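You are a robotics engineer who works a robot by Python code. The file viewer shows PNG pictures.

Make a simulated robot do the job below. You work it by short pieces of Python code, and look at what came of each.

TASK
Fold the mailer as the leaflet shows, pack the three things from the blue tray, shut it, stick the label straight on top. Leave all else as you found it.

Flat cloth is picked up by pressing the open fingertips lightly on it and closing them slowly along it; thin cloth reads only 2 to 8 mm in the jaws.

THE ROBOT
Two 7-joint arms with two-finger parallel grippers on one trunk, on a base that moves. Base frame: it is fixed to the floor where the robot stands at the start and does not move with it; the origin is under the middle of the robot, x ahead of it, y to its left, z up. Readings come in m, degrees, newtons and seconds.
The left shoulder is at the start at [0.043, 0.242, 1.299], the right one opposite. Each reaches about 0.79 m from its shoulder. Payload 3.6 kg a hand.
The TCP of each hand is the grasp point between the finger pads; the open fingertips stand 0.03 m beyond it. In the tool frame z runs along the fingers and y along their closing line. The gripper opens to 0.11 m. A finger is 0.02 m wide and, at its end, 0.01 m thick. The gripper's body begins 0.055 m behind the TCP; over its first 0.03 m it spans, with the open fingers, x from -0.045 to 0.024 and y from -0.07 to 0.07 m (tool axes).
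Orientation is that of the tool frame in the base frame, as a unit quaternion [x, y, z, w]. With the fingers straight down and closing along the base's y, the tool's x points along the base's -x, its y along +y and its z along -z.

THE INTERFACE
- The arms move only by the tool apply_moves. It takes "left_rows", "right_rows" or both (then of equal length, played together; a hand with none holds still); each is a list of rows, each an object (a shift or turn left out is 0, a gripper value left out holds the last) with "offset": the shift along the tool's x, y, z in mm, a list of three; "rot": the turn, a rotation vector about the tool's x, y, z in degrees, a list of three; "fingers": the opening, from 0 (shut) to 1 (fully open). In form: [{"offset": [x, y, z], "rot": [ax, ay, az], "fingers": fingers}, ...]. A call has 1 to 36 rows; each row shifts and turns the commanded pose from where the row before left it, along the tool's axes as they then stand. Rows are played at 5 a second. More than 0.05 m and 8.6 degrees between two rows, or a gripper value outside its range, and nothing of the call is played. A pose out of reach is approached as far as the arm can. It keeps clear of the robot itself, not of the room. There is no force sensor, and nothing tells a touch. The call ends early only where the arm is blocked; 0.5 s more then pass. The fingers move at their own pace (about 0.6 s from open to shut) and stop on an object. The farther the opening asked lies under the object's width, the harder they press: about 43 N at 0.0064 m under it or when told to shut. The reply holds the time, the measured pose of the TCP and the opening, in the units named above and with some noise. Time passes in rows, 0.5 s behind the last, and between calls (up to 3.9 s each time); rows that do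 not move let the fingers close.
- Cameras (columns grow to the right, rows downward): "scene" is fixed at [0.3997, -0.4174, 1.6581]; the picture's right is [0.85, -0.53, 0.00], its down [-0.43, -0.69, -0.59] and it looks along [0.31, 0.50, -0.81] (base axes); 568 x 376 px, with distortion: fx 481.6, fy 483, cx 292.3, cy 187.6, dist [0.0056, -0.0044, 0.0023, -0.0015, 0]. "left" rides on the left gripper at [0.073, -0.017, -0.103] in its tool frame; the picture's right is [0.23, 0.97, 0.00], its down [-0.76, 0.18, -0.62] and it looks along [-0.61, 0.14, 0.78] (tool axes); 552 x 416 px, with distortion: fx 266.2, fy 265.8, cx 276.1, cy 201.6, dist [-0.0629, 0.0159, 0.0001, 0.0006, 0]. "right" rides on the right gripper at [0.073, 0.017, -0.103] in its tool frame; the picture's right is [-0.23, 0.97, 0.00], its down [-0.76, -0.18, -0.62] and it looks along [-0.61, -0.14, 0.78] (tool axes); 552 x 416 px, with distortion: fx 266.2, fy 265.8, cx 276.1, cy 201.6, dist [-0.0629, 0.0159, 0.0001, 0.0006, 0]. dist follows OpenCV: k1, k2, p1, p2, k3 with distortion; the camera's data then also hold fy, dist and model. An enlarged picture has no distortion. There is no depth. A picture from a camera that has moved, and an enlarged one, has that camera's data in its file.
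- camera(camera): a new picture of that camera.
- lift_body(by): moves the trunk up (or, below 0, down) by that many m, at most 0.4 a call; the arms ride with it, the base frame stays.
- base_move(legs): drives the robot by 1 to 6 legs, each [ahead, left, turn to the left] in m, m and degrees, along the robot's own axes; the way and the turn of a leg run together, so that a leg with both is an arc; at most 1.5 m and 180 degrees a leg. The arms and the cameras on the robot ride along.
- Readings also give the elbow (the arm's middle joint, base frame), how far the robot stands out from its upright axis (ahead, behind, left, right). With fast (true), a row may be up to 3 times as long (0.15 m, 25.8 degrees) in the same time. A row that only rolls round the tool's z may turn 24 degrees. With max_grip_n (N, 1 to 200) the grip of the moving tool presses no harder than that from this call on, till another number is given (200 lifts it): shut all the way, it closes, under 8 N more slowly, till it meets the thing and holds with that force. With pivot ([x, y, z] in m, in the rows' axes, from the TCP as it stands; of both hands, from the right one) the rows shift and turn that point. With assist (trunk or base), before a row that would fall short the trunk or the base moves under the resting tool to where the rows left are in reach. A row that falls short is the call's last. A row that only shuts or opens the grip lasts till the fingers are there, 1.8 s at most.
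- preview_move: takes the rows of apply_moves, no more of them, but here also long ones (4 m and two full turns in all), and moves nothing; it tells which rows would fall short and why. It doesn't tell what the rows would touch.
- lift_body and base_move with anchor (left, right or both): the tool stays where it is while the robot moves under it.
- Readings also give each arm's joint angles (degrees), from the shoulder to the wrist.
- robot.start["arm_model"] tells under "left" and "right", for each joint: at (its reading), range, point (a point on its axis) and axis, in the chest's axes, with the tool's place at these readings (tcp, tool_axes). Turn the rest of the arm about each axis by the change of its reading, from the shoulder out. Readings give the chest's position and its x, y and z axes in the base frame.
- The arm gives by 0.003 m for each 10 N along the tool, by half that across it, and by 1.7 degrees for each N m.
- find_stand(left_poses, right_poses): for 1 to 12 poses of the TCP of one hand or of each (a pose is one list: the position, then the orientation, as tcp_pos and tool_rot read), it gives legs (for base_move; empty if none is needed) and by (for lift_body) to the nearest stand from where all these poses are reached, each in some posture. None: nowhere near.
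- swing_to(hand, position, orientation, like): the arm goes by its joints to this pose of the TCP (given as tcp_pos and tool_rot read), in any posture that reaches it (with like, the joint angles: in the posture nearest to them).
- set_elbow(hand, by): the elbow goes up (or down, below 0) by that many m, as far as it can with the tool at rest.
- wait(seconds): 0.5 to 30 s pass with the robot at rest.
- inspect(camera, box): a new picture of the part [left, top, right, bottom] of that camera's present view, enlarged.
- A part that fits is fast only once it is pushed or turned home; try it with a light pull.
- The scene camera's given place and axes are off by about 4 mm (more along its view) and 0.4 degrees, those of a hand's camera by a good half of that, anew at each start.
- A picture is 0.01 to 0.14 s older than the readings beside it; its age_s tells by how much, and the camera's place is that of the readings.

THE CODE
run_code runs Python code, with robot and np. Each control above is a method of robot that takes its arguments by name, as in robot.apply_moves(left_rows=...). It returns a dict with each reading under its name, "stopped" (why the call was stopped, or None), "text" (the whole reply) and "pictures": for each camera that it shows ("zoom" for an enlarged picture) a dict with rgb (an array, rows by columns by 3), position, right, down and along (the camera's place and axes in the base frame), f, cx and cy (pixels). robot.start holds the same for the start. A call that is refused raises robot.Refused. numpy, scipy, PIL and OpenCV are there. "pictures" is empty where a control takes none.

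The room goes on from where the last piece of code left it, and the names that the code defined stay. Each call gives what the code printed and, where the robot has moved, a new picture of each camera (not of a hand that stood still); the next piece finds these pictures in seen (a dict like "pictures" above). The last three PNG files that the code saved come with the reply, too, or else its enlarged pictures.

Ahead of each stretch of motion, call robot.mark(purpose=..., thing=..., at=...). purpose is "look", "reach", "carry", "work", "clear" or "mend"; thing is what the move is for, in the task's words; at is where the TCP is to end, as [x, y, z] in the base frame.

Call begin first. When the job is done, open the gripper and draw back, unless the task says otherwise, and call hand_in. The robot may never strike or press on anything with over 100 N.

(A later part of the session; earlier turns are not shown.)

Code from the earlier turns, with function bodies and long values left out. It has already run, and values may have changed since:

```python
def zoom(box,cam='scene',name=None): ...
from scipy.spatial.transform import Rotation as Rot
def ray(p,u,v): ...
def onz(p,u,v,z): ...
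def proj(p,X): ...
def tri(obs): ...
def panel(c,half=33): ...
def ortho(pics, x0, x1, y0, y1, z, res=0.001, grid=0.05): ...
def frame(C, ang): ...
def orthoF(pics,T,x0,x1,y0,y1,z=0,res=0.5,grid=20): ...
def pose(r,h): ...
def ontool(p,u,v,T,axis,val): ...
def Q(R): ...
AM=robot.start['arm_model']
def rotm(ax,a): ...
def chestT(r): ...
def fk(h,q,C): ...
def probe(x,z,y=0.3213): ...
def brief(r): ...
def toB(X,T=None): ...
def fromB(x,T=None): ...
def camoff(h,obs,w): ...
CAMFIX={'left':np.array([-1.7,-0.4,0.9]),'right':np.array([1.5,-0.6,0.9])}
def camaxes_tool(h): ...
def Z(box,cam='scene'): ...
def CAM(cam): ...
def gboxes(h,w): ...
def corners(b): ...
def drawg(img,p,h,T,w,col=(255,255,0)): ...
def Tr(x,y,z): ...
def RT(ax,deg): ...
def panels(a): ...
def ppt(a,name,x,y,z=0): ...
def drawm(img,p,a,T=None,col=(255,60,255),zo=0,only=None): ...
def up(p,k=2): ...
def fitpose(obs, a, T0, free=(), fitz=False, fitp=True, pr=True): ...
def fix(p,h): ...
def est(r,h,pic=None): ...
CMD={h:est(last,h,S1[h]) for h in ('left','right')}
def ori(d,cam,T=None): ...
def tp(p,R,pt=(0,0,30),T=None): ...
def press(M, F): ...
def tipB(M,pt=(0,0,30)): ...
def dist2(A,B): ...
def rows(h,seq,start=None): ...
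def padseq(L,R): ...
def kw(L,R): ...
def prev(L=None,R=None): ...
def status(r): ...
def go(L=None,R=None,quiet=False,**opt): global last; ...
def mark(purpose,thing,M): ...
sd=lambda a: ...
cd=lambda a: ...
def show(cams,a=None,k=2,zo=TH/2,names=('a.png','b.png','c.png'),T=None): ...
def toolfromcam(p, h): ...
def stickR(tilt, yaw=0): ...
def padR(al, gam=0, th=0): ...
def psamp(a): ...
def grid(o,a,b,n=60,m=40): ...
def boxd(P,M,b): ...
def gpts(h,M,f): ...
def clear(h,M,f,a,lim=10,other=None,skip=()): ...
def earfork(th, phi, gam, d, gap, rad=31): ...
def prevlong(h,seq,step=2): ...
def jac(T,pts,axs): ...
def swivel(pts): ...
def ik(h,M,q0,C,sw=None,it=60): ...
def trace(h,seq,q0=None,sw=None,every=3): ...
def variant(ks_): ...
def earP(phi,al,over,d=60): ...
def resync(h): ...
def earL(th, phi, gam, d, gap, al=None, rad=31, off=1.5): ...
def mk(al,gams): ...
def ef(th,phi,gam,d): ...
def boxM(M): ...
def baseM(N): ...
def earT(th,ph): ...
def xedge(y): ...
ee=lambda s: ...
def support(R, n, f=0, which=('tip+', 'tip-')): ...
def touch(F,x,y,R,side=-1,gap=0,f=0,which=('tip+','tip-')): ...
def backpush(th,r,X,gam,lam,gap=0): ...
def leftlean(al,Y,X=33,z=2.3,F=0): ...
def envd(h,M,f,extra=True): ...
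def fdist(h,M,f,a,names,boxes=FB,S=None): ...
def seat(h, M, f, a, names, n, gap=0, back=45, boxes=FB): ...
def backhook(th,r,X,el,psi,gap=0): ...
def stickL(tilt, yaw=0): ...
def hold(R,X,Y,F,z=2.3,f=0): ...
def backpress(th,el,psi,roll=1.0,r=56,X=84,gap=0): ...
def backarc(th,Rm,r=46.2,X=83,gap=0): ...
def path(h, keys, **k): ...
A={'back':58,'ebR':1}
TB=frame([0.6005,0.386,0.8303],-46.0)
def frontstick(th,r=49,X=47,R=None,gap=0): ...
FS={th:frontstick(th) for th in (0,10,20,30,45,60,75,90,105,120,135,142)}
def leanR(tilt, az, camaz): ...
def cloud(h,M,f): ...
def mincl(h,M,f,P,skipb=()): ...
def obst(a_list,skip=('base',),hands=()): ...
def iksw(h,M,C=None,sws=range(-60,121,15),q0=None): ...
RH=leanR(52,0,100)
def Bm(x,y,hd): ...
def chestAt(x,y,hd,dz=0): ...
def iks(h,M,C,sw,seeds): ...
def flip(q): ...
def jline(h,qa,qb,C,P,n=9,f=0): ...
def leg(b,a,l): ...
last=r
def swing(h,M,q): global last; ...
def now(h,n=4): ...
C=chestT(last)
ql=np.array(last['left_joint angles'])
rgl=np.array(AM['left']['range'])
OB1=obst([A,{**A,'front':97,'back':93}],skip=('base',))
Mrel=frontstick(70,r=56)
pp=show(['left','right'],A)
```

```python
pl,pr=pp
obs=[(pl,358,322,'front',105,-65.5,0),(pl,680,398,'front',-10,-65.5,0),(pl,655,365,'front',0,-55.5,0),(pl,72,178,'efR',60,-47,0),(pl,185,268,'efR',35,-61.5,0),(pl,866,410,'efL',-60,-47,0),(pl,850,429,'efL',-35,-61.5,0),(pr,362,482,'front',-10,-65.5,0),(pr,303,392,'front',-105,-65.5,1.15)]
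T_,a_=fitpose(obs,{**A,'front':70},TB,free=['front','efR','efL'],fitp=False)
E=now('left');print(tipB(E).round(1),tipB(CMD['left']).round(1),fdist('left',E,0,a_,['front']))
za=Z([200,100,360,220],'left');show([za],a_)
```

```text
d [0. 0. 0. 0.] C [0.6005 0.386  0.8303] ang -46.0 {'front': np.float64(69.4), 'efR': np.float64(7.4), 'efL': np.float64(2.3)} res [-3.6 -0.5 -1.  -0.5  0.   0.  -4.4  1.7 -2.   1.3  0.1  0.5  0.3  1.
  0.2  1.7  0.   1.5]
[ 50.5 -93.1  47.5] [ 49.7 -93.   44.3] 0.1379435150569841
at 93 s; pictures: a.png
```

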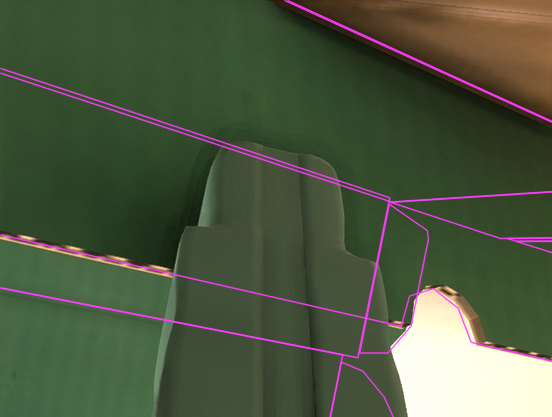

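```python
E1=now('left',6);E2=est(last,'left');print(tipB(E1).round(1),tipB(E2).round(1))
def avgM(Ts):
    E=np.eye(4);E[:3,3]=np.mean([T[:3,3] for T in Ts],0);E[:3,:3]=Rot.from_matrix([T[:3,:3] for T in Ts]).mean().as_matrix();return E
def resync(h): CMD[h]=avgM([now(h,6),now(h,6),est(last,h)])
resync('left');print(tipB(CMD['left']).round(1))
ER=now('right',6)
for th in (140,150,155):
    M=frontstick(th,r=52);print(th,tipB(M).round(1),clear('left',M,0,{**A,'front':th},lim=10),clear('right',ER,0,{**A,'front':th},lim=12,other=('left',M,0),skip=('base','oR','iR','sR')))
```

```text
[ 50.5 -93.1  47.5] [ 51.8 -93.2  46.9]
[ 51.  -93.1  47.3]
140 [ 49.7 -35.1  33.1] {'tip+|front': 3.1, 'tip-|front': 0.1} {'tip+|table': -0.3, 'tip-|table': 7.5, 'rail|table': 10.1}
150 [ 49.7 -29.7  28.2] {'tip+|front': 1.9, 'tip-|front': 0.0} {'tip+|table': -0.3, 'tip-|table': 7.5, 'rail|table': 10.1}
155 [ 49.7 -27.4  25.8] {'tip+|front': 1.5, 'tip-|front': 0.0} {'tip+|table': -0.3, 'tip-|table': 7.5, 'rail|table': 10.1}
at 93 s; pictures: none, as the robot has not moved
```

```python
M150=frontstick(152,r=52)
mark('work','mailer front wall (fold up)',M150)
r=go(path('left',[(frontstick(t_,r=52),0,1) for t_ in (90,108,124,138,146)]+[(M150,0,1),(M150,0,3)]))
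pp=show(['left','right'],{**A,'front':148})
E=now('left');print(tipB(E).round(1),(E[:3,:3].T@(CMD['left'][:3,3]-E[:3,3])*1000).round(1))
```

```text
left tip [ 48.8 -33.6  29.1] aim [ 49.7 -28.7  27.2] drot [-0.1  0.5  0.3] w 0.0 elbow [0.1025, 0.4845, 0.9359] q [13.0, 42.6, -10.6, 116.1, 66.6, -62.9, 10.3]
right tip [83.4 26.3  7.9] aim [82.9 26.1  3.8] drot [ 0.1  0.7 -0. ] w 0.0002 elbow [0.4639, -0.084, 1.0666] q [81.3, -5.9, -107.1, 80.1, 35.5, -64.0, 2.5]
t 95.1 stopped None chest [0.1246, 0.0339, 1.1709] out [0.546, 0.326, 0.526, 0.3]
[ 47.9 -34.6  28.7] [-1.7 -3.9  4.5]
at 96 s; pictures: scene, left, a.png, b.png
```

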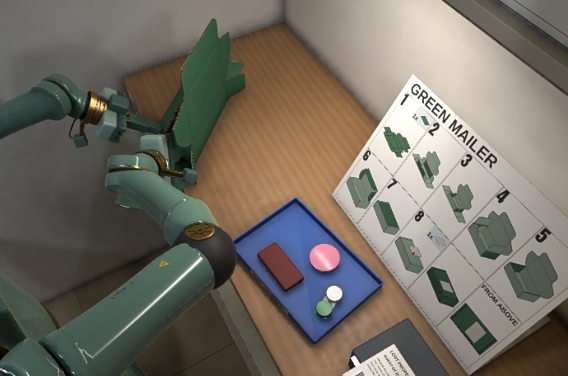

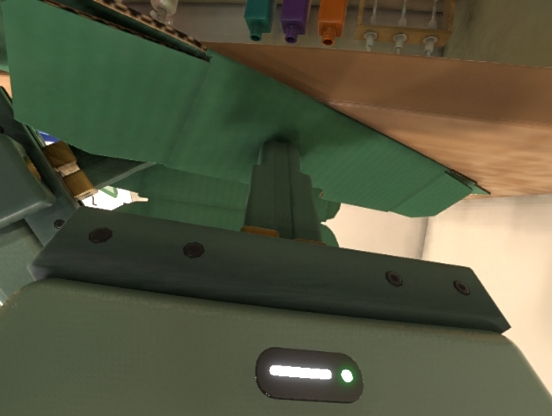

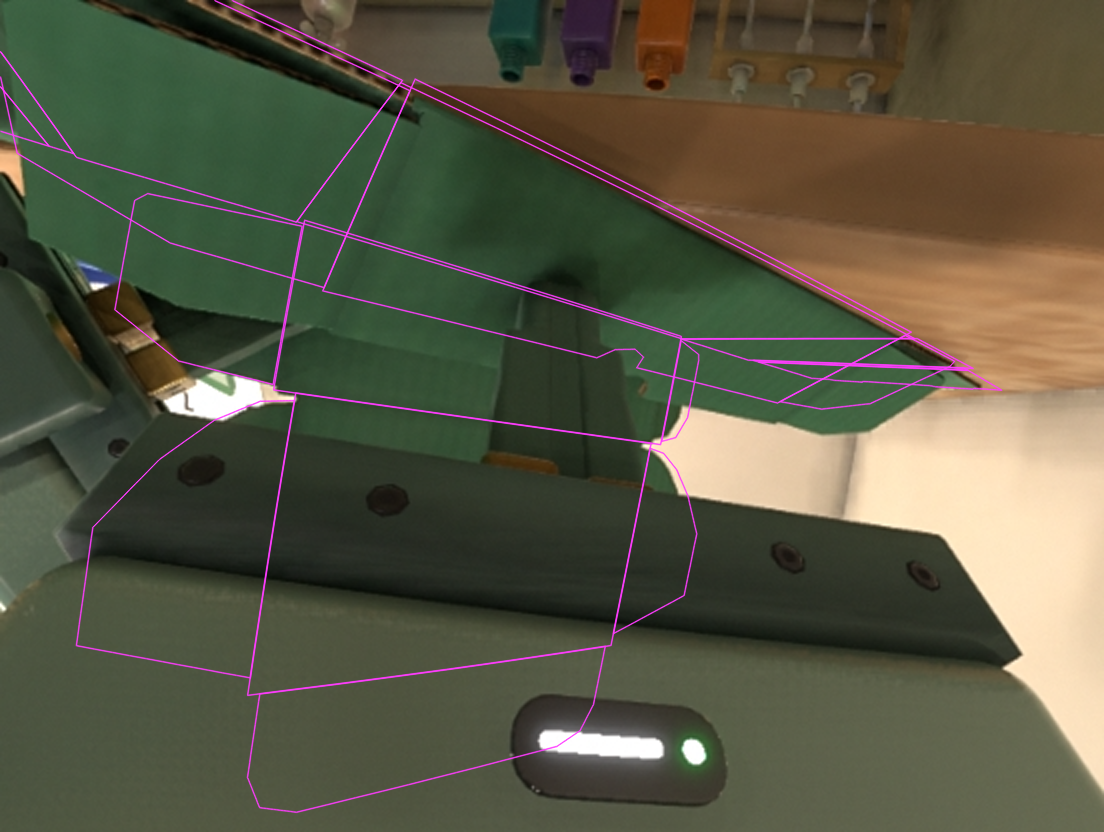

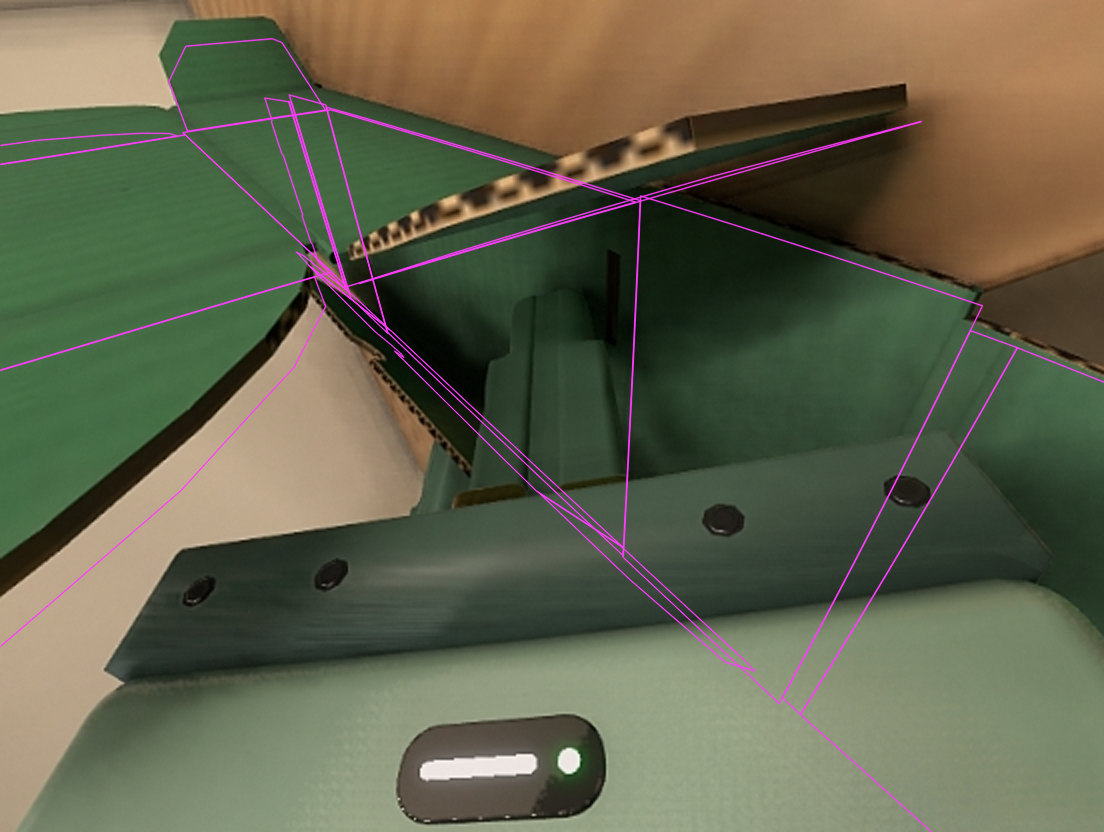

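```python
pl,pr=pp
obs=[(pl,328,328,'front',105,-65.5,-1.15),(pl,778,423,'front',-105,-65.5,-1.15),(pl,650,388,'front',-10,-65.5,-1.15),(pl,28,237,'efR',60,-47,-1.15),(pl,175,303,'efR',35,-61.5,-1.15),(pl,822,434,'efL',-35,-61.5,-1.15),(pl,872,430,'efL',-60,-47,-1.15),
 (pr,977,292,'oR',67,65,1.15),(pr,642,189,'base',107.5,64,1.15),(pr,320,90,'base',-107.5,64,1.15),(pr,372,362,'front',10,-65.5,0),(pl,415,96,'base',107.5,-64,-1.15)]
T_,a_=fitpose(obs,{**A,'front':138},TB,free=['front','efR','efL','oR'],fitp=True)
z1=Z([130,0,290,220]);show([z1,pl,pr],a_,T=T_)
```

```text
d [ 5.32 -1.25 -1.29  0.  ] C [0.6058 0.3848 0.8303] ang -47.29 {'front': np.float64(139.7), 'efR': np.float64(-11.1), 'efL': np.float64(-7.9), 'oR': np.float64(-1.7)} res [ 1.1 -0.1 -0.2 -0.3 -3.1  2.  -1.6 -0.4  0.8  0.4  0.8 -0.2  0.2 -0.2
  0.1  0.1 -1.5 -0.1  0.3  0.3 -0.1 -1.   1.2 -1.8]
at 96 s; pictures: a.png, b.png, c.png
```

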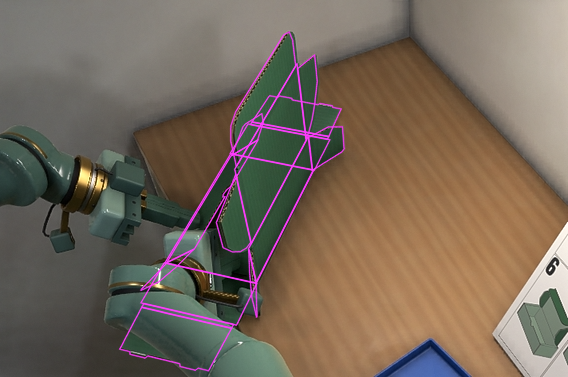

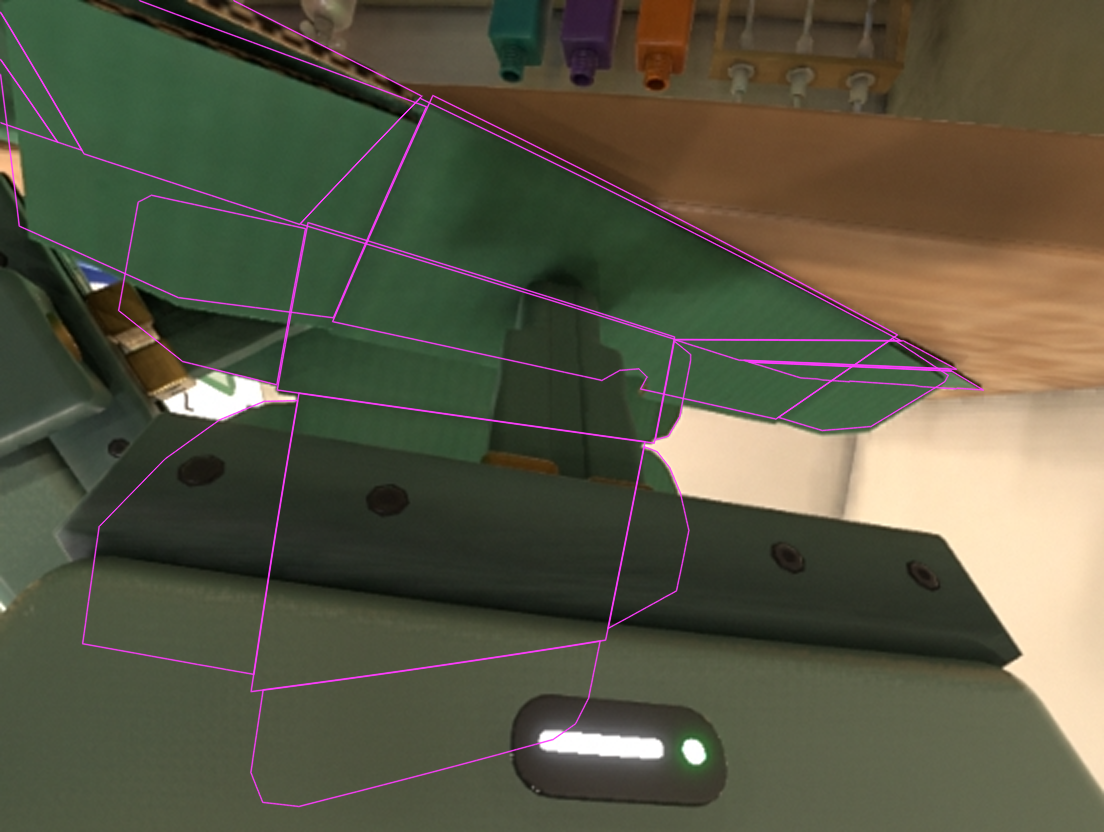

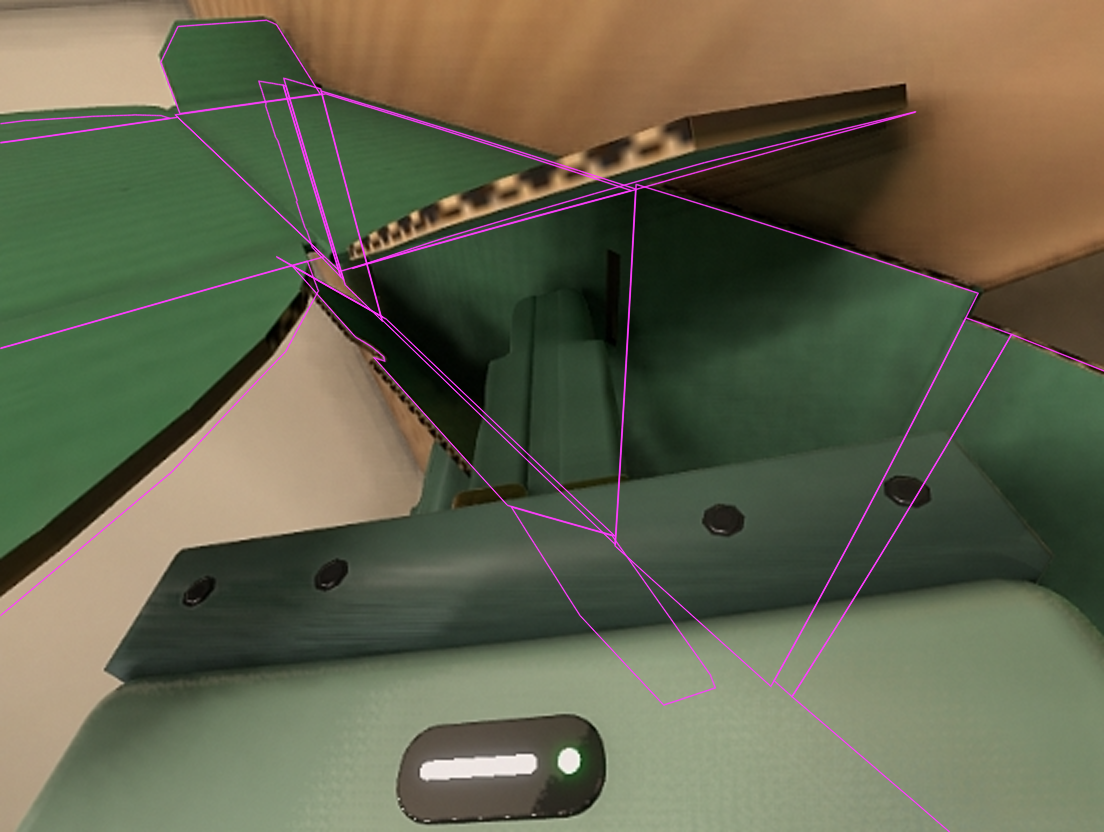

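```python
TB=T_.copy();A.update(front=140,efR=-11,efL=-8)
Md=CMD['left'].copy();Md[:3,3]+=TB[:3,:3]@np.array([0,0.0015,-0.006])
mark('work','mailer front wall (fold up)',Md)
r=go(path('left',[(Md,0,2),(Md,0,2)]))
pl=up(CAM('left'),2);pr=up(CAM('right'),2)
A.update(efR=0,efL=0)
Mrel=frontstick(68,r=58)
mark('clear','mailer front wall',Mrel)
r=go(path('left',[(frontstick(t_,r=52),0,1) for t_ in (135,118,100,84)]+[(Mrel,0,1)]))
pp=show([pl,'left','right'],{**A,'front':85})
```

```text
left tip [ 52.7 -35.9  27.1] aim [ 53.4 -30.6  21.2] drot [0.4 0.6 0.3] w 0.0 elbow [0.1012, 0.4859, 0.9342] q [12.9, 42.2, -10.8, 115.5, 66.2, -61.9, 9.5]
right tip [86.2 23.8  8.2] aim [85.4 23.4  3.8] drot [ 0.2  0.8 -0.1] w 0.0002 elbow [0.4621, -0.0843, 1.0632] q [81.3, -5.9, -107.1, 79.9, 35.4, -63.9, 2.5]
t 96.4 stopped None chest [0.1227, 0.0334, 1.171] out [0.546, 0.326, 0.524, 0.301]
left tip [ 48.8 -98.1  45.6] aim [ 49.8 -95.5  45.3] drot [-0.1  0.   0. ] w 0.0 elbow [0.0557, 0.5183, 0.9746] q [2.4, 52.0, 0.1, 118.6, 77.6, -58.0, 3.8]
right tip [85.7 23.2  8.4] aim [85.4 23.4  3.8] drot [0.  0.7 0.2] w 0.0002 elbow [0.4621, -0.0843, 1.0632] q [81.3, -5.9, -107.1, 80.2, 35.5, -63.9, 2.5]
t 98.9 stopped None chest [0.1251, 0.0342, 1.172] out [0.546, 0.326, 0.564, 0.301]
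at 99 s; pictures: scene, left, a.png, b.png, c.png
```

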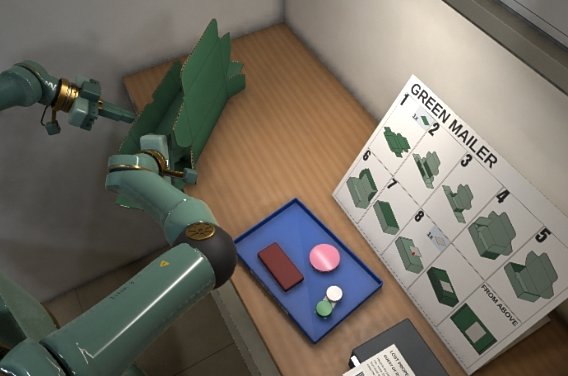

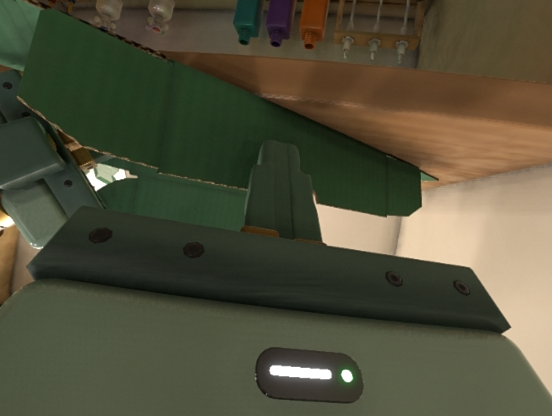

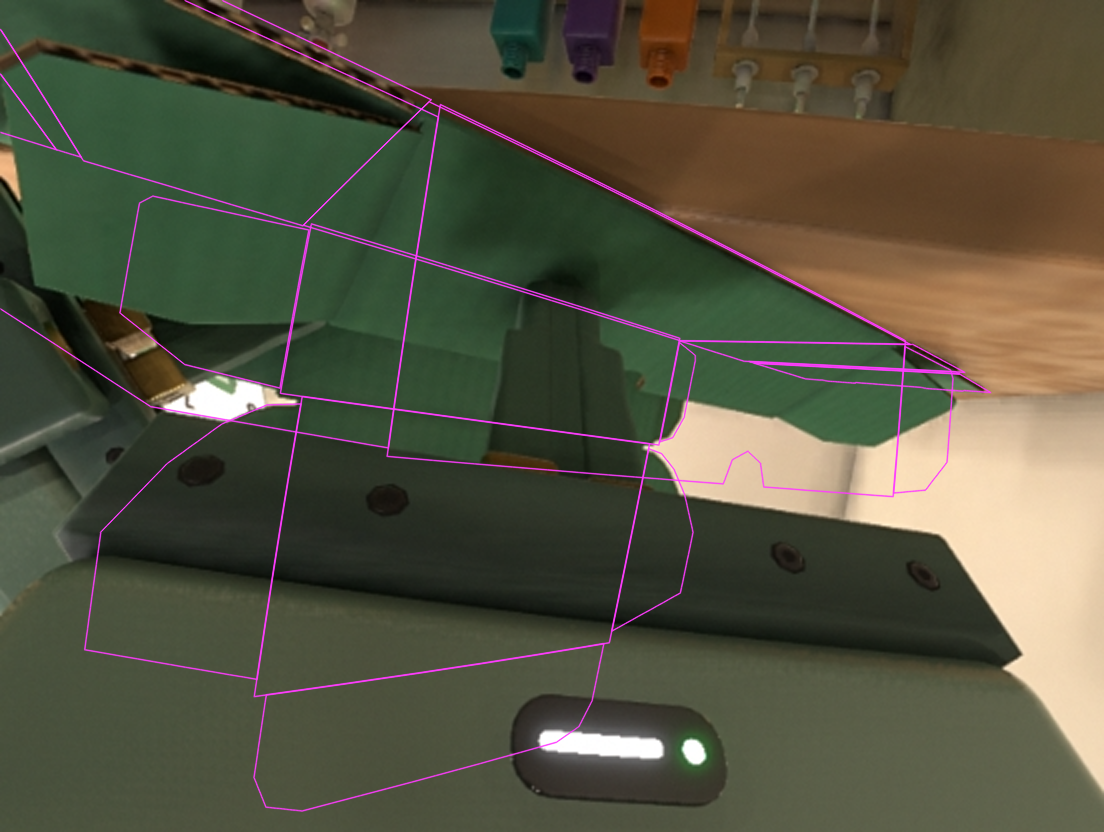

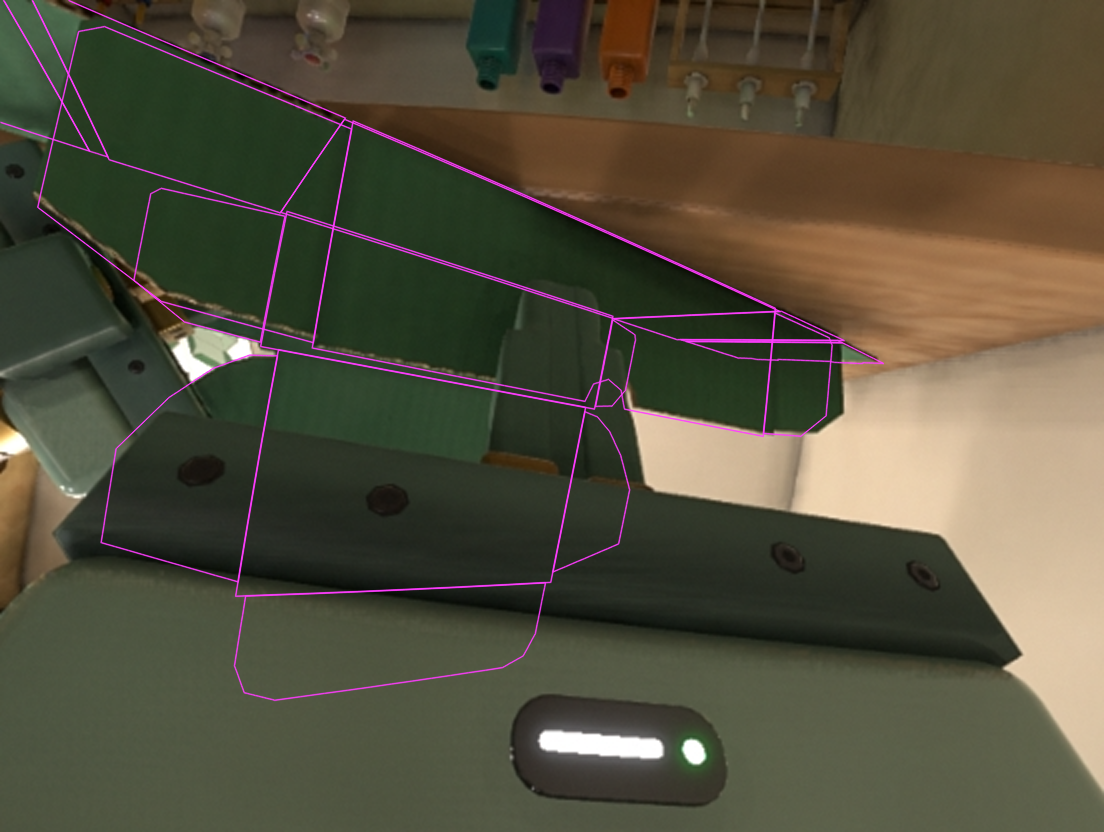

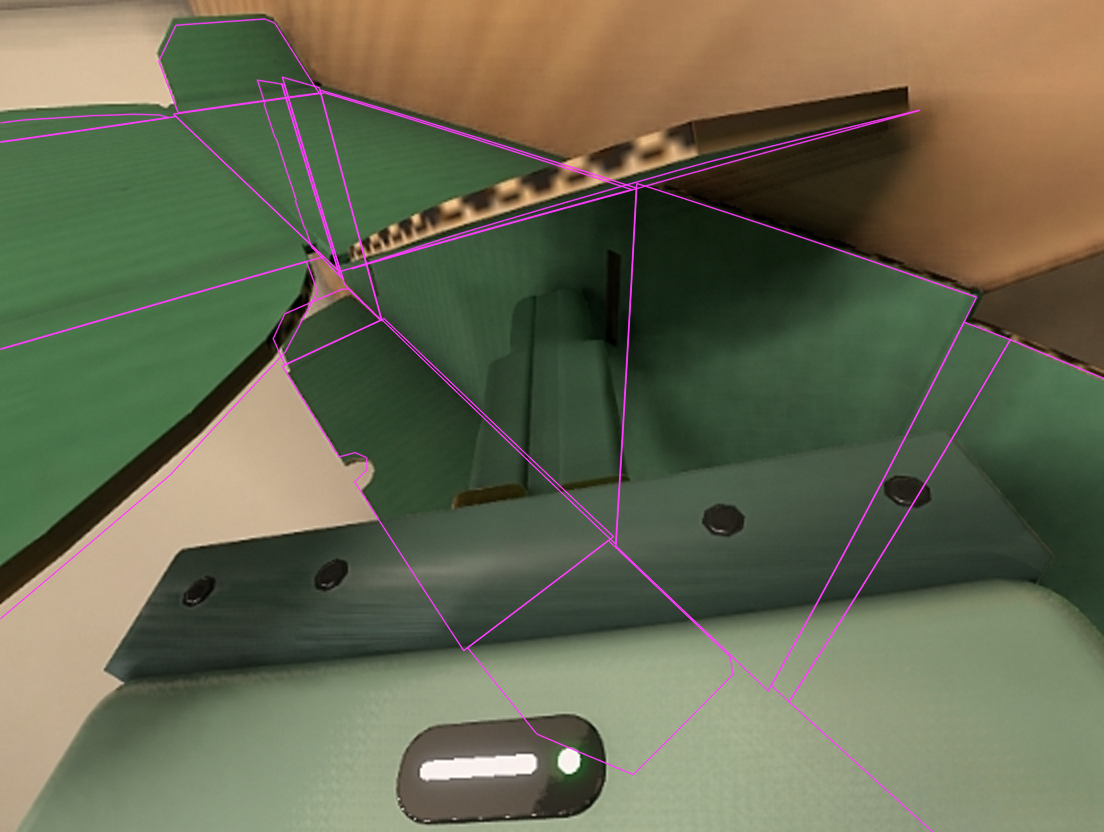

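```python
_,pl,pr=pp
obs=[(pl,314,336,'front',105,-65.5,0),(pl,773,432,'front',-105,-65.5,0),(pl,36,194,'efR',60,-47,0),(pl,165,292,'efR',35,-61.5,0),(pl,818,432,'efL',-35,-61.5,0),(pl,843,413,'efL',-60,-47,0),(pl,100,15,'efR',56,-2.5,0),
 (pr,979,293,'oR',67,65,1.15),(pr,645,188,'base',107.5,64,1.15),(pr,320,89,'base',-107.5,64,1.15),(pr,342,460,'front',-10,-65.5,1.15),(pr,360,488,'front',10,-65.5,1.15),(pl,352,121,'base',107.5,-64,-1.15),
 (pr,695,152,'ebR',60,47,1.15),(pr,692,120,'ebR',60,47,-1.15),(pr,907,87,'ebR',60,6,-1.15),(pr,175,17,'ebL',-60,47,0),(pr,272,17,'ebL',-60,6,0),(pr,352,255,'back',105,64,0)]
T_,a_=fitpose(obs,{**A,'front':82},TB,free=['front','efR','efL','ebR','ebL','back'],fitp=True)
TB=T_.copy();A.update({k:round(float(v),1) for k,v in a_.items()});resync('left');print(A,tipB(CMD['left']).round(1))
C=chestT(last);ql=np.array(last['left_joint angles'])
OB1=obst([A],skip=('base','front'))
wL=44
for X in (-45,-60):
  for tilt,az in ((3,90),(10,20),(15,10)):
    R=leanR(tilt,az,180);M=tp([X,-65.15+wL/2,3],R);q,e,pts=ik('left',M,ql,C)
    print(X,tilt,az,mincl('left',M,wL/110,OB1),q.round(),round(e,4),pts[3].round(2),envd('left',M,wL/110)['lwall'])
```

```text
d [ 0.41  0.06 -0.12  0.  ] C [0.6062 0.3848 0.8303] ang -47.4 {'front': np.float64(80.5), 'efR': np.float64(-3.1), 'efL': np.float64(-5.7), 'ebR': np.float64(-23.7), 'ebL': np.float64(-29.4), 'back': np.float64(87.2)} res [ 1.2  2.4  0.5  2.1 -0.8  0.  -0.4  0.6 -0.7  2.   0.5  1.   1.  -0.1
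 -0.7  0.5 -2.1 -0.1 -0.4 -0.2  0.1  1.2 -0.8 -0.1 -1.3 -2.5  1.4 -0.5
  1.3 -0.2  1.4  0.1  0.1  1.1 -3.4 -0.7 -0.9 -0.4]
{'back': 87.2, 'ebR': -23.7, 'ebL': -29.4, 'dR': 2.0, 'front': 80.5, 'efR': -3.1, 'efL': -5.7} [ 49.3 -97.6  44.7]
-45 3 90 (44.1, 'rail') [  69.   27.  -47.   56.   92. -121.  -90.] 0.0 [0.33 0.44 1.04] 88
-45 10 20 (46.0, 'rail') [  65.   31.  -49.   69.   85. -117.  -85.] 0.0 [0.31 0.46 1.03] 104
-45 15 10 (47.1, 'rail') [  63.   33.  -50.   76.   80. -114.  -83.] 0.0 [0.29 0.47 1.02] 113
-60 3 90 (33.0, 'rail') [  72.   25.  -47.   49.   89. -118.  -96.] 0.0 [0.34 0.44 1.05] 78
-60 10 20 (35.2, 'tip-') [  67.   29.  -49.   64.   83. -115.  -89.] 0.0 [0.32 0.45 1.03] 94
-60 15 10 (35.4, 'tip-') [  64.   32.  -49.   71.   78. -112.  -87.] 0.0 [0.3  0.46 1.03] 102
at 99 s; pictures: none, as the robot has not moved
```

```python
def slerpR(R0,R1,s): return R0@Rot.from_rotvec(Rot.from_matrix(R0.T@R1).as_rotvec()*s).as_matrix()
def chk(h,seq,P,other=None,every=1,env=False):
    Q=P if other is None else np.vstack([P,gpts(*other)])
    out=[]
    for i,(M,f) in enumerate(seq):
        if i%every and i!=len(seq)-1: continue
        c=mincl(h,M,f,Q);zt=min(((corners(b)/1000@M[:3,:3].T+M[:3,3])[:,2].min()-TB[2,3])*1000 for b in gboxes(h,f).values())
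        out.append(f"{i}:{c[0]}{c[1]}/z{zt:.0f}"+(f"/e{min(envd(h,M,f).values())}" if env else ''))
    print(h,' '.join(out))
RLh=leanR(8,25,180);fL=44/110;XL=-55
print('closing axis in box',(TB[:3,:3].T@RLh[:,1]).round(2))
sgn=np.sign((TB[:3,:3].T@RLh[:,1])[1])   # tool y toward +Y ?
def holdL(Ypad,F,dz=0):
    # outer pad, at the wall's top, at Ypad; inner fingertip on the base
    M=tp([XL,-40,2.3+dz],RLh,support(RLh,np.array([0,0,-1.]),fL))
    p=tipB(M,(0,-sgn*22,30-64));M[:3,3]+=TB[:3,1]*(Ypad-p[1])/1000
    return press(M,[0,0,-F])
R0=CMD['left'][:3,:3]
k1=tp([25,-102,88],slerpR(R0,RLh,0.33));k2=tp([-30,-78,100],slerpR(R0,RLh,0.75));k3=holdL(-82,0,74);k4=holdL(-80,0,45);k5=holdL(-66,0,6);k6=holdL(-66,0,0);MLh=holdL(-66,30,-1)
Ls=path('left',[(k1,0),(k2,fL),(k3,fL),(k4,fL,1),(k5,fL,2),(k6,fL,1),(MLh,fL,2)],w=8.3)
OBa=obst([A],skip=('base',));print(len(Ls));chk('left',Ls,OBa,('right',CMD['right'],0),env=True);prev(Ls)
```

```text
closing axis in box [-0.    1.   -0.06]
23
left 0:15.8tip-/z46/e59 1:17.4tip-/z55/e45 2:21.5tip-/z63/e34 3:26.1tip-/z70/e26 4:30.1tip-/z76/e22 5:32.9tip-/z80/e19 6:34.6tip-/z78/e20 7:35.9tip-/z81/e26 8:35.7tip+/z84/e34 9:35.4tip+/z87/e41 10:36.0tip+/z89/e41 11:37.3tip+/z92/e40 12:36.1tip-/z94/e43 13:34.5tip-/z95/e47 14:30.5tip-/z92/e53 15:24.5tip-/z87/e61 16:17.3tip-/z76/e72 17:8.0tip-/z47/e74 18:-1.0fin-/z24/e80 19:-7.1fin-/z8/e84 20:-7.5fin-/z2/e84 21:-7.3fin-/z-3/e83 22:-7.2fin-/z-8/e83
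left_rows 23 max step 29.1 8.0
every row is in reach
at 99 s; pictures: scene
```

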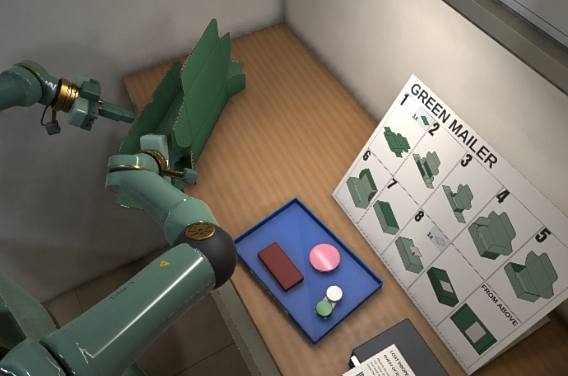

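```python
k1=tp([48,-92,88],leanR(30,298,268));k2=tp([0,-70,100],leanR(12,320,215));k3=holdL(-83,0,76);k4=holdL(-79,0,9);k5=holdL(-66,0,2);MLh=holdL(-66,30,-1)
Ls=path('left',[(k1,0),(k2,fL),(k3,fL),(k4,fL,3),(k5,fL,2),(MLh,fL,2)],w=8.3)
chk('left',Ls,OBa,('right',CMD['right'],0),env=True)
mark('reach','mailer base and front wall (to hold them)',MLh)
r=go(Ls)
A['front']=89
pp=show(['scene','left','right'],A)
```

```text
left 0:11.6tip-/z48/e72 1:12.0tip-/z59/e72 2:17.2tip-/z68/e75 3:22.1tip-/z76/e81 4:25.1tip-/z81/e90 5:22.4tip-/z78/e91 6:24.4tip-/z81/e96 7:26.3tip-/z84/e98 8:27.8tip-/z87/e96 9:28.9tip-/z90/e95 10:29.7tip-/z92/e94 11:30.1tip-/z93/e92 12:30.3tip-/z93/e85 13:28.9tip-/z92/e77 14:26.6tip-/z90/e70 15:23.5tip-/z86/e67 16:19.5tip-/z78/e71 17:10.7tip-/z59/e72 18:7.8fin-/z29/e73 19:4.9fin-/z11/e74 20:-2.3fin-/z7/e80 21:-7.3fin-/z4/e84 22:-7.3fin-/z-1/e83 23:-7.2fin-/z-8/e83
left tip [-65.  -46.7   4.1] aim [-65.4 -48.1  -4.8] drot [ 0.8  0.1 -0.4] w 0.0433 elbow [0.3224, 0.4446, 1.032] q [66.5, 27.0, -43.4, 59.0, 81.4, -116.1, -93.9]
right tip [85.4 23.6  8.6] aim [85.7 23.4  3.8] drot [ 0.1  1.  -0.1] w 0.0002 elbow [0.4627, -0.0851, 1.065] q [81.1, -6.1, -107.2, 79.4, 35.0, -63.5, 2.5]
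t 104.1 stopped None chest [0.1227, 0.0331, 1.1721] out [0.695, 0.326, 0.439, 0.302]
at 104 s; pictures: scene, left, a.png, b.png, c.png
```

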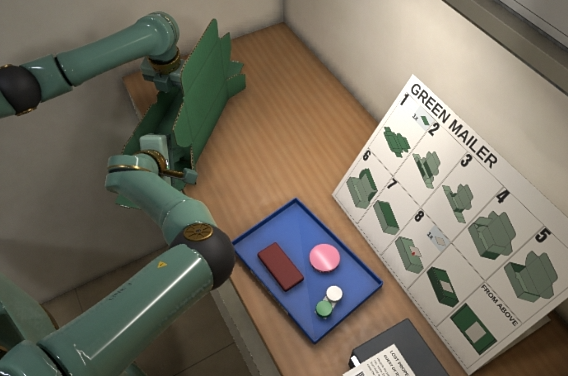

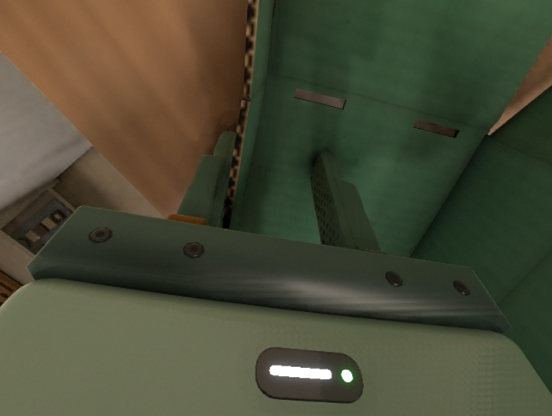

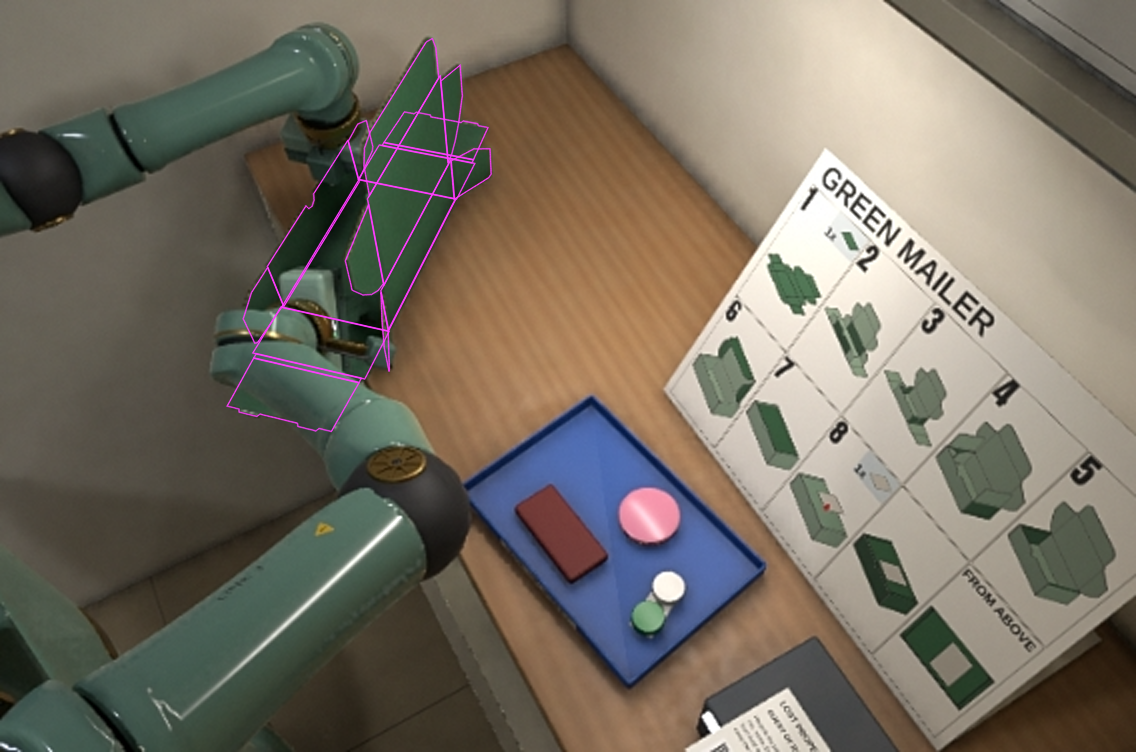

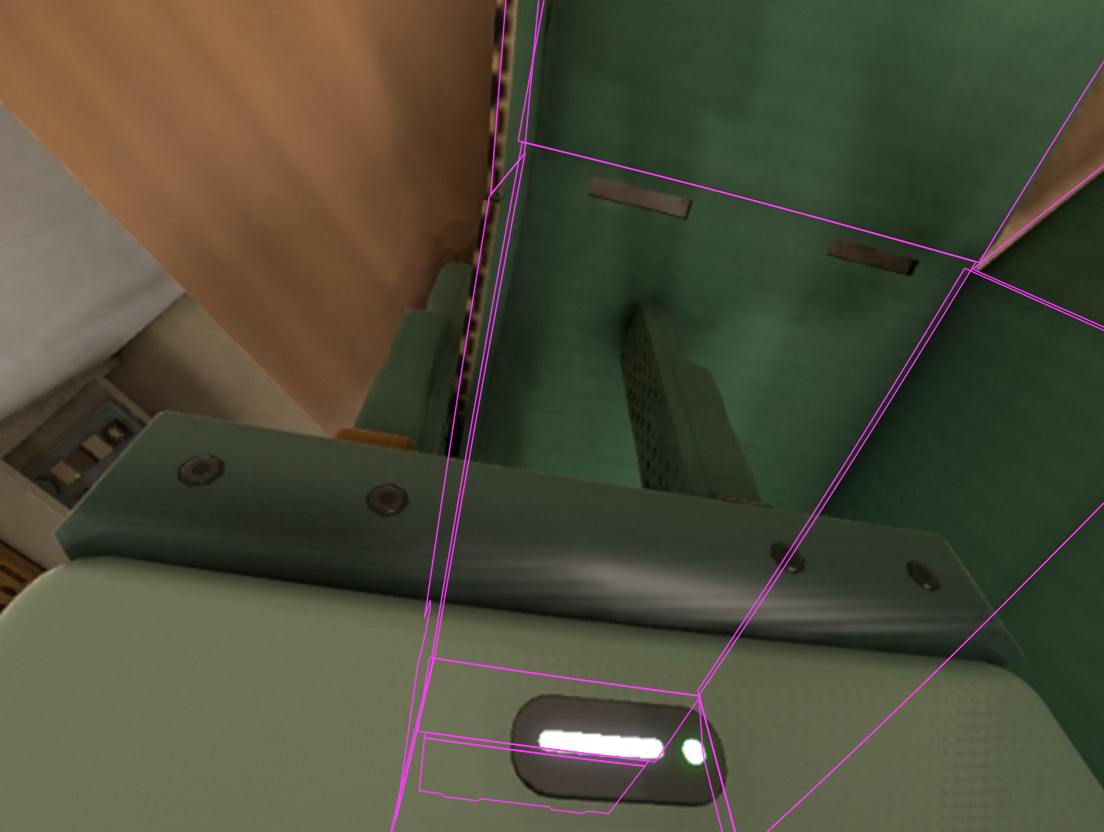

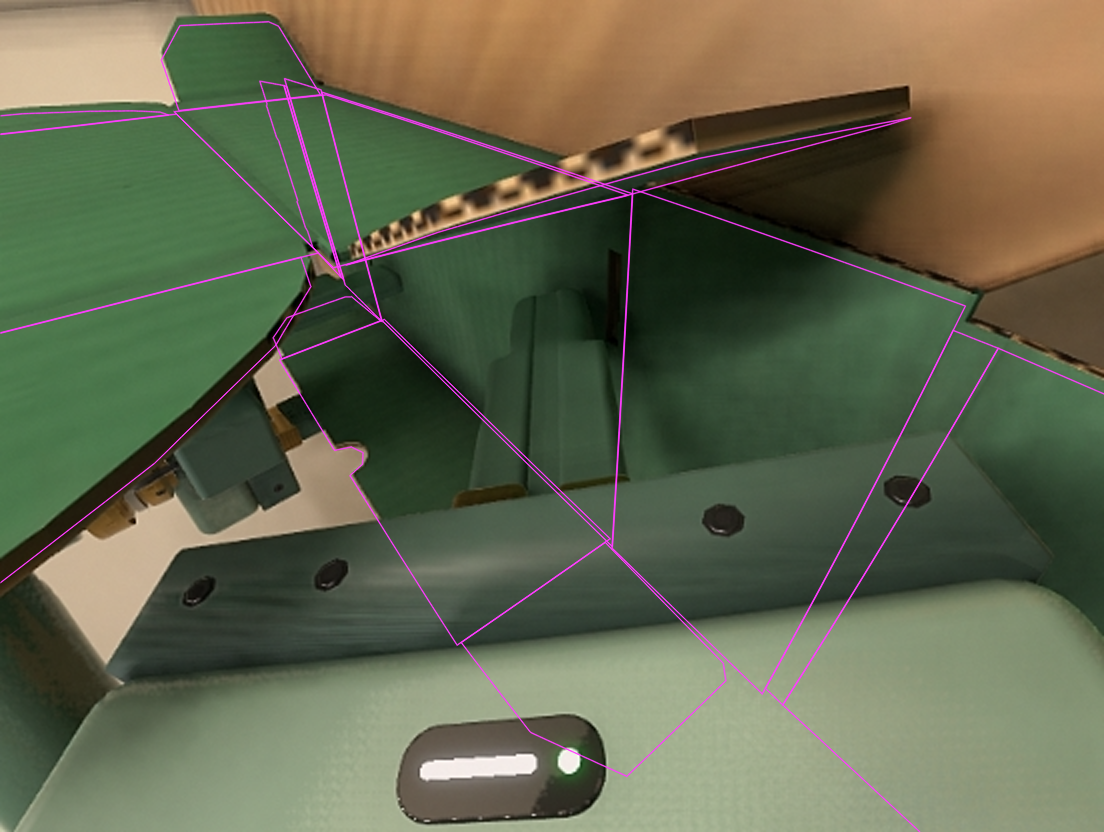

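```python
def earstick(h,name,ph,R,r=43,z=18,gap=0,a=None):
    a={**(A if a is None else a),name:ph};F=panels(a)[name][0];s=1 if name[-1]=='R' else -1;sy=1 if name[1]=='b' else -1
    p=(F@np.array([s*r,sy*z,0,1]))[:3];p[2]=z
    return seat(h,tp(p,R),0,a,[name],F[:3,2],gap,back=60)
EL=now('left');LH=('left',EL,fL)
def clr(h,M,f,a,other=None,lim=9,skip=()):
    return {k:v for k,v in clear(h,M,f,a,lim=lim,other=other,skip=skip).items()}
EB={ph:earstick('right','ebR',ph,RH) for ph in (-22,0,22,44,66,88,108,126,142,155)}
for ph,M in EB.items(): print(ph,tipB(M).round(1),clr('right',M,0,{**A,'ebR':ph},LH))
EF={ph:earstick('right','efR',ph,RH) for ph in (0,22,44,66,88,108,126,142,155)}
for ph,M in EF.items(): print(ph,tipB(M).round(1),clr('right',M,0,{**A,'ebR':90,'efR':ph},LH))
```

```text
-22 [136.7 101.2  17. ] {'tip+|table': 7.9, 'tip+|ebR': 2.9, 'fin+|ebR': 2.7, 'tip-|ebR': 2.9, 'fin-|ebR': 0.1}
0 [148.   79.3  17.3] {'tip+|table': 8.2, 'tip+|ebR': 3.4, 'tip+|oR': 8.3, 'fin+|ebR': 6.0, 'tip-|ebR': 1.2, 'fin-|ebR': 0.0}
22 [149.9  61.1  17.4] {'tip+|table': 8.3, 'tip+|ebR': 4.4, 'tip+|oR': 6.2, 'tip-|ebR': 0.1, 'fin-|ebR': 4.9}
44 [143.9  43.3  17.6] {'tip+|table': 8.5, 'tip+|ebR': 4.5, 'tip+|oR': 6.3, 'tip-|ebR': 0.1}
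66 [130.5  29.2  17.8] {'tip+|table': 8.7, 'tip+|ebR': 5.4, 'tip+|oR': 6.5, 'tip-|ebR': 0.0}
88 [113.9  22.2  18. ] {'tip+|table': 8.9, 'tip+|ebR': 5.5, 'tip+|oR': 6.7, 'tip-|ebR': 0.0}
108 [100.1  21.3  18.1] {'tip+|base': 6.7, 'tip+|ebR': 3.5, 'tip+|oR': 6.7, 'tip-|ebR': 0.1}
126 [88.4 23.8 18.3] {'tip+|base': 7.1, 'tip+|ebR': 2.8, 'tip-|ebR': 0.1}
142 [77.3 30.5 18.4] {'tip+|base': 7.4, 'tip+|ebR': 1.4, 'tip-|ebR': 0.0, 'wrist|dR': 8.0}
155 [70.6 37.  18.5] {'tip+|base': 7.2, 'tip+|ebR': 0.1, 'tip-|ebR': 0.1, 'fin-|ebR': 8.7, 'rail|dR': 6.1, 'body|dR': 6.4, 'wrist|dR': -0.2}
0 [148.  -77.4  17.8] {'tip+|table': 8.6, 'tip+|efR': 0.0, 'fin+|efR': 2.7, 'tip-|efR': 1.4, 'fin-|efR': 2.1}
22 [149.1 -58.6  17.8] {'tip+|table': 8.7, 'tip+|efR': 0.9, 'tip+|oR': 6.6, 'tip-|efR': 0.0, 'fin-|efR': 7.1}
44 [143.8 -42.6  17.9] {'tip+|table': 8.7, 'tip+|efR': 2.7, 'tip+|oR': 6.6, 'tip-|efR': 0.1}
66 [131.2 -28.9  17.9] {'tip+|table': 8.8, 'tip+|efR': 3.7, 'tip+|oR': 6.7, 'tip-|efR': 0.1}
88 [114.8 -21.6  18. ] {'tip+|table': 8.9, 'tip+|efR': 6.1, 'tip+|oR': 6.6, 'tip-|efR': 0.1}
108 [ 99.7 -20.8  18. ] {'tip+|table': 8.9, 'tip+|base': 6.6, 'tip+|efR': 5.7, 'tip+|oR': 6.6, 'tip-|efR': 0.1}
126 [ 88.3 -23.3  18.1] {'tip+|table': 9.0, 'tip+|base': 7.1, 'tip+|efR': 4.9, 'tip-|efR': 0.1}
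142 [ 78.9 -27.9  18.2] {'tip+|base': 7.0, 'tip+|efR': 4.7, 'tip-|efR': 0.1}
155 [ 71.3 -34.8  18.2] {'tip+|base': 7.0, 'tip+|efR': 3.8, 'tip-|efR': 0.0, 'fin-|efR': 6.6, 'cam|dR': 5.9}
at 104 s; pictures: none, as the robot has not moved
```

```python
RH2=leanR(55,-9,98)
EB={ph:earstick('right','ebR',ph,RH if ph<60 else (slerpR(RH,RH2,0.5) if ph<90 else RH2)) for ph in (-22,0,22,44,66,88,108,126,142,155)}
for ph in (126,142,155): print(ph,tipB(EB[ph]).round(1),clr('right',EB[ph],0,{**A,'ebR':ph},LH))
k0=CMD['right'].copy();k0[:3,3]+=TB[:3,:3]@np.array([0.012,0,0.016])
ks=[(k0,0,1),(tp([150,42,22],RH),0,2),(tp([177,72,22],RH),0,1),(tp([177,100,21],RH),0,1),(tp([158,110,19],RH),0,1),(earstick('right','ebR',-22,RH,gap=2),0,1)]
Ra=path('right',ks);chk('right',Ra,obst([A],skip=()),LH,env=True)
Rb=path('right',[(EB[p_],0,1) for p_ in (0,22,44,66,88,108,126,142,155)]+[(EB[155],0,1)],start=Ra[-1][0])
prev(R=Ra+Rb);trace('right',Ra+Rb)
```

```text
126 [86.9 24.9 18.3] {'tip+|table': 8.0, 'tip+|base': 5.9, 'tip+|ebR': 1.9, 'tip-|ebR': 0.0}
142 [77.1 30.8 18.4] {'tip+|table': 8.1, 'tip+|base': 6.2, 'tip+|ebR': 1.4, 'tip-|ebR': 0.0}
155 [70.2 37.7 18.4] {'tip+|table': 8.2, 'tip+|base': 6.1, 'tip+|ebR': 0.4, 'tip-|ebR': 0.1}
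right 0:9.9tip+/z11/e122 1:11.4tip+/z12/e108 2:11.8tip+/z13/e89 3:11.9tip+/z13/e75 4:12.2tip+/z13/e66 5:12.1tip-/z12/e56 6:8.9tip-/z10/e54 7:1.5fin-/z8/e57
right_rows 18 max step 29.1 4.5
every row is in reach
0 [  82.   -4. -106.   84.   38.  -67.    3.] sw -90 elb [ 0.47 -0.09  1.07]  
3 [  82.    7. -107.  103.   35.  -76.   10.] sw -89 elb [ 0.48 -0.15  1.07]  
6 [  84.   14. -109.  104.   33.  -68.    6.] sw -94 elb [ 0.49 -0.19  1.08]  
9 [  82.    6. -108.  100.   35.  -73.    8.] sw -90 elb [ 0.48 -0.15  1.07]  
12 [  81.   -5. -107.   87.   37.  -77.    9.] sw -88 elb [ 0.46 -0.09  1.06]  
15 [  81.  -10. -107.   76.   37.  -74.    6.] sw -90 elb [ 0.45 -0.06  1.07]  
17 [  81.  -10. -107.   74.   37.  -72.    5.] sw -90 elb [ 0.45 -0.06  1.07]
at 104 s; pictures: scene
```

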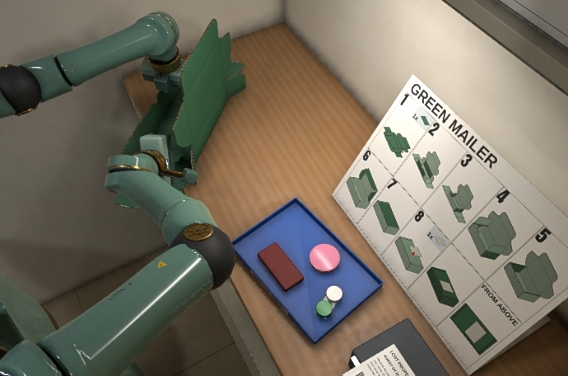

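```python
mark('reach','back right ear',Ra[-1][0])
r=go(R=Ra[:6]);resync('right');print(tipB(CMD['right']).round(1))
pp=show(['right'],A)
```

```text
left tip [-65.8 -46.4   5.4] aim [-65.4 -48.1  -4.8] drot [ 1.   0.1 -0.7] w 0.0433 elbow [0.3224, 0.4446, 1.032] q [66.6, 27.1, -43.3, 59.1, 81.6, -116.2, -94.1]
right tip [177.   98.9  22.4] aim [177. 100.  21.] drot [0.  0.2 0.3] w 0.0002 elbow [0.4917, -0.1948, 1.0725] q [82.8, 15.0, -108.0, 108.4, 32.7, -72.9, 8.0]
t 105.8 stopped None chest [0.1232, 0.0331, 1.1728] out [0.695, 0.326, 0.44, 0.357]
[175.7  98.4  21.8]
at 106 s; pictures: scene, right, a.png
```

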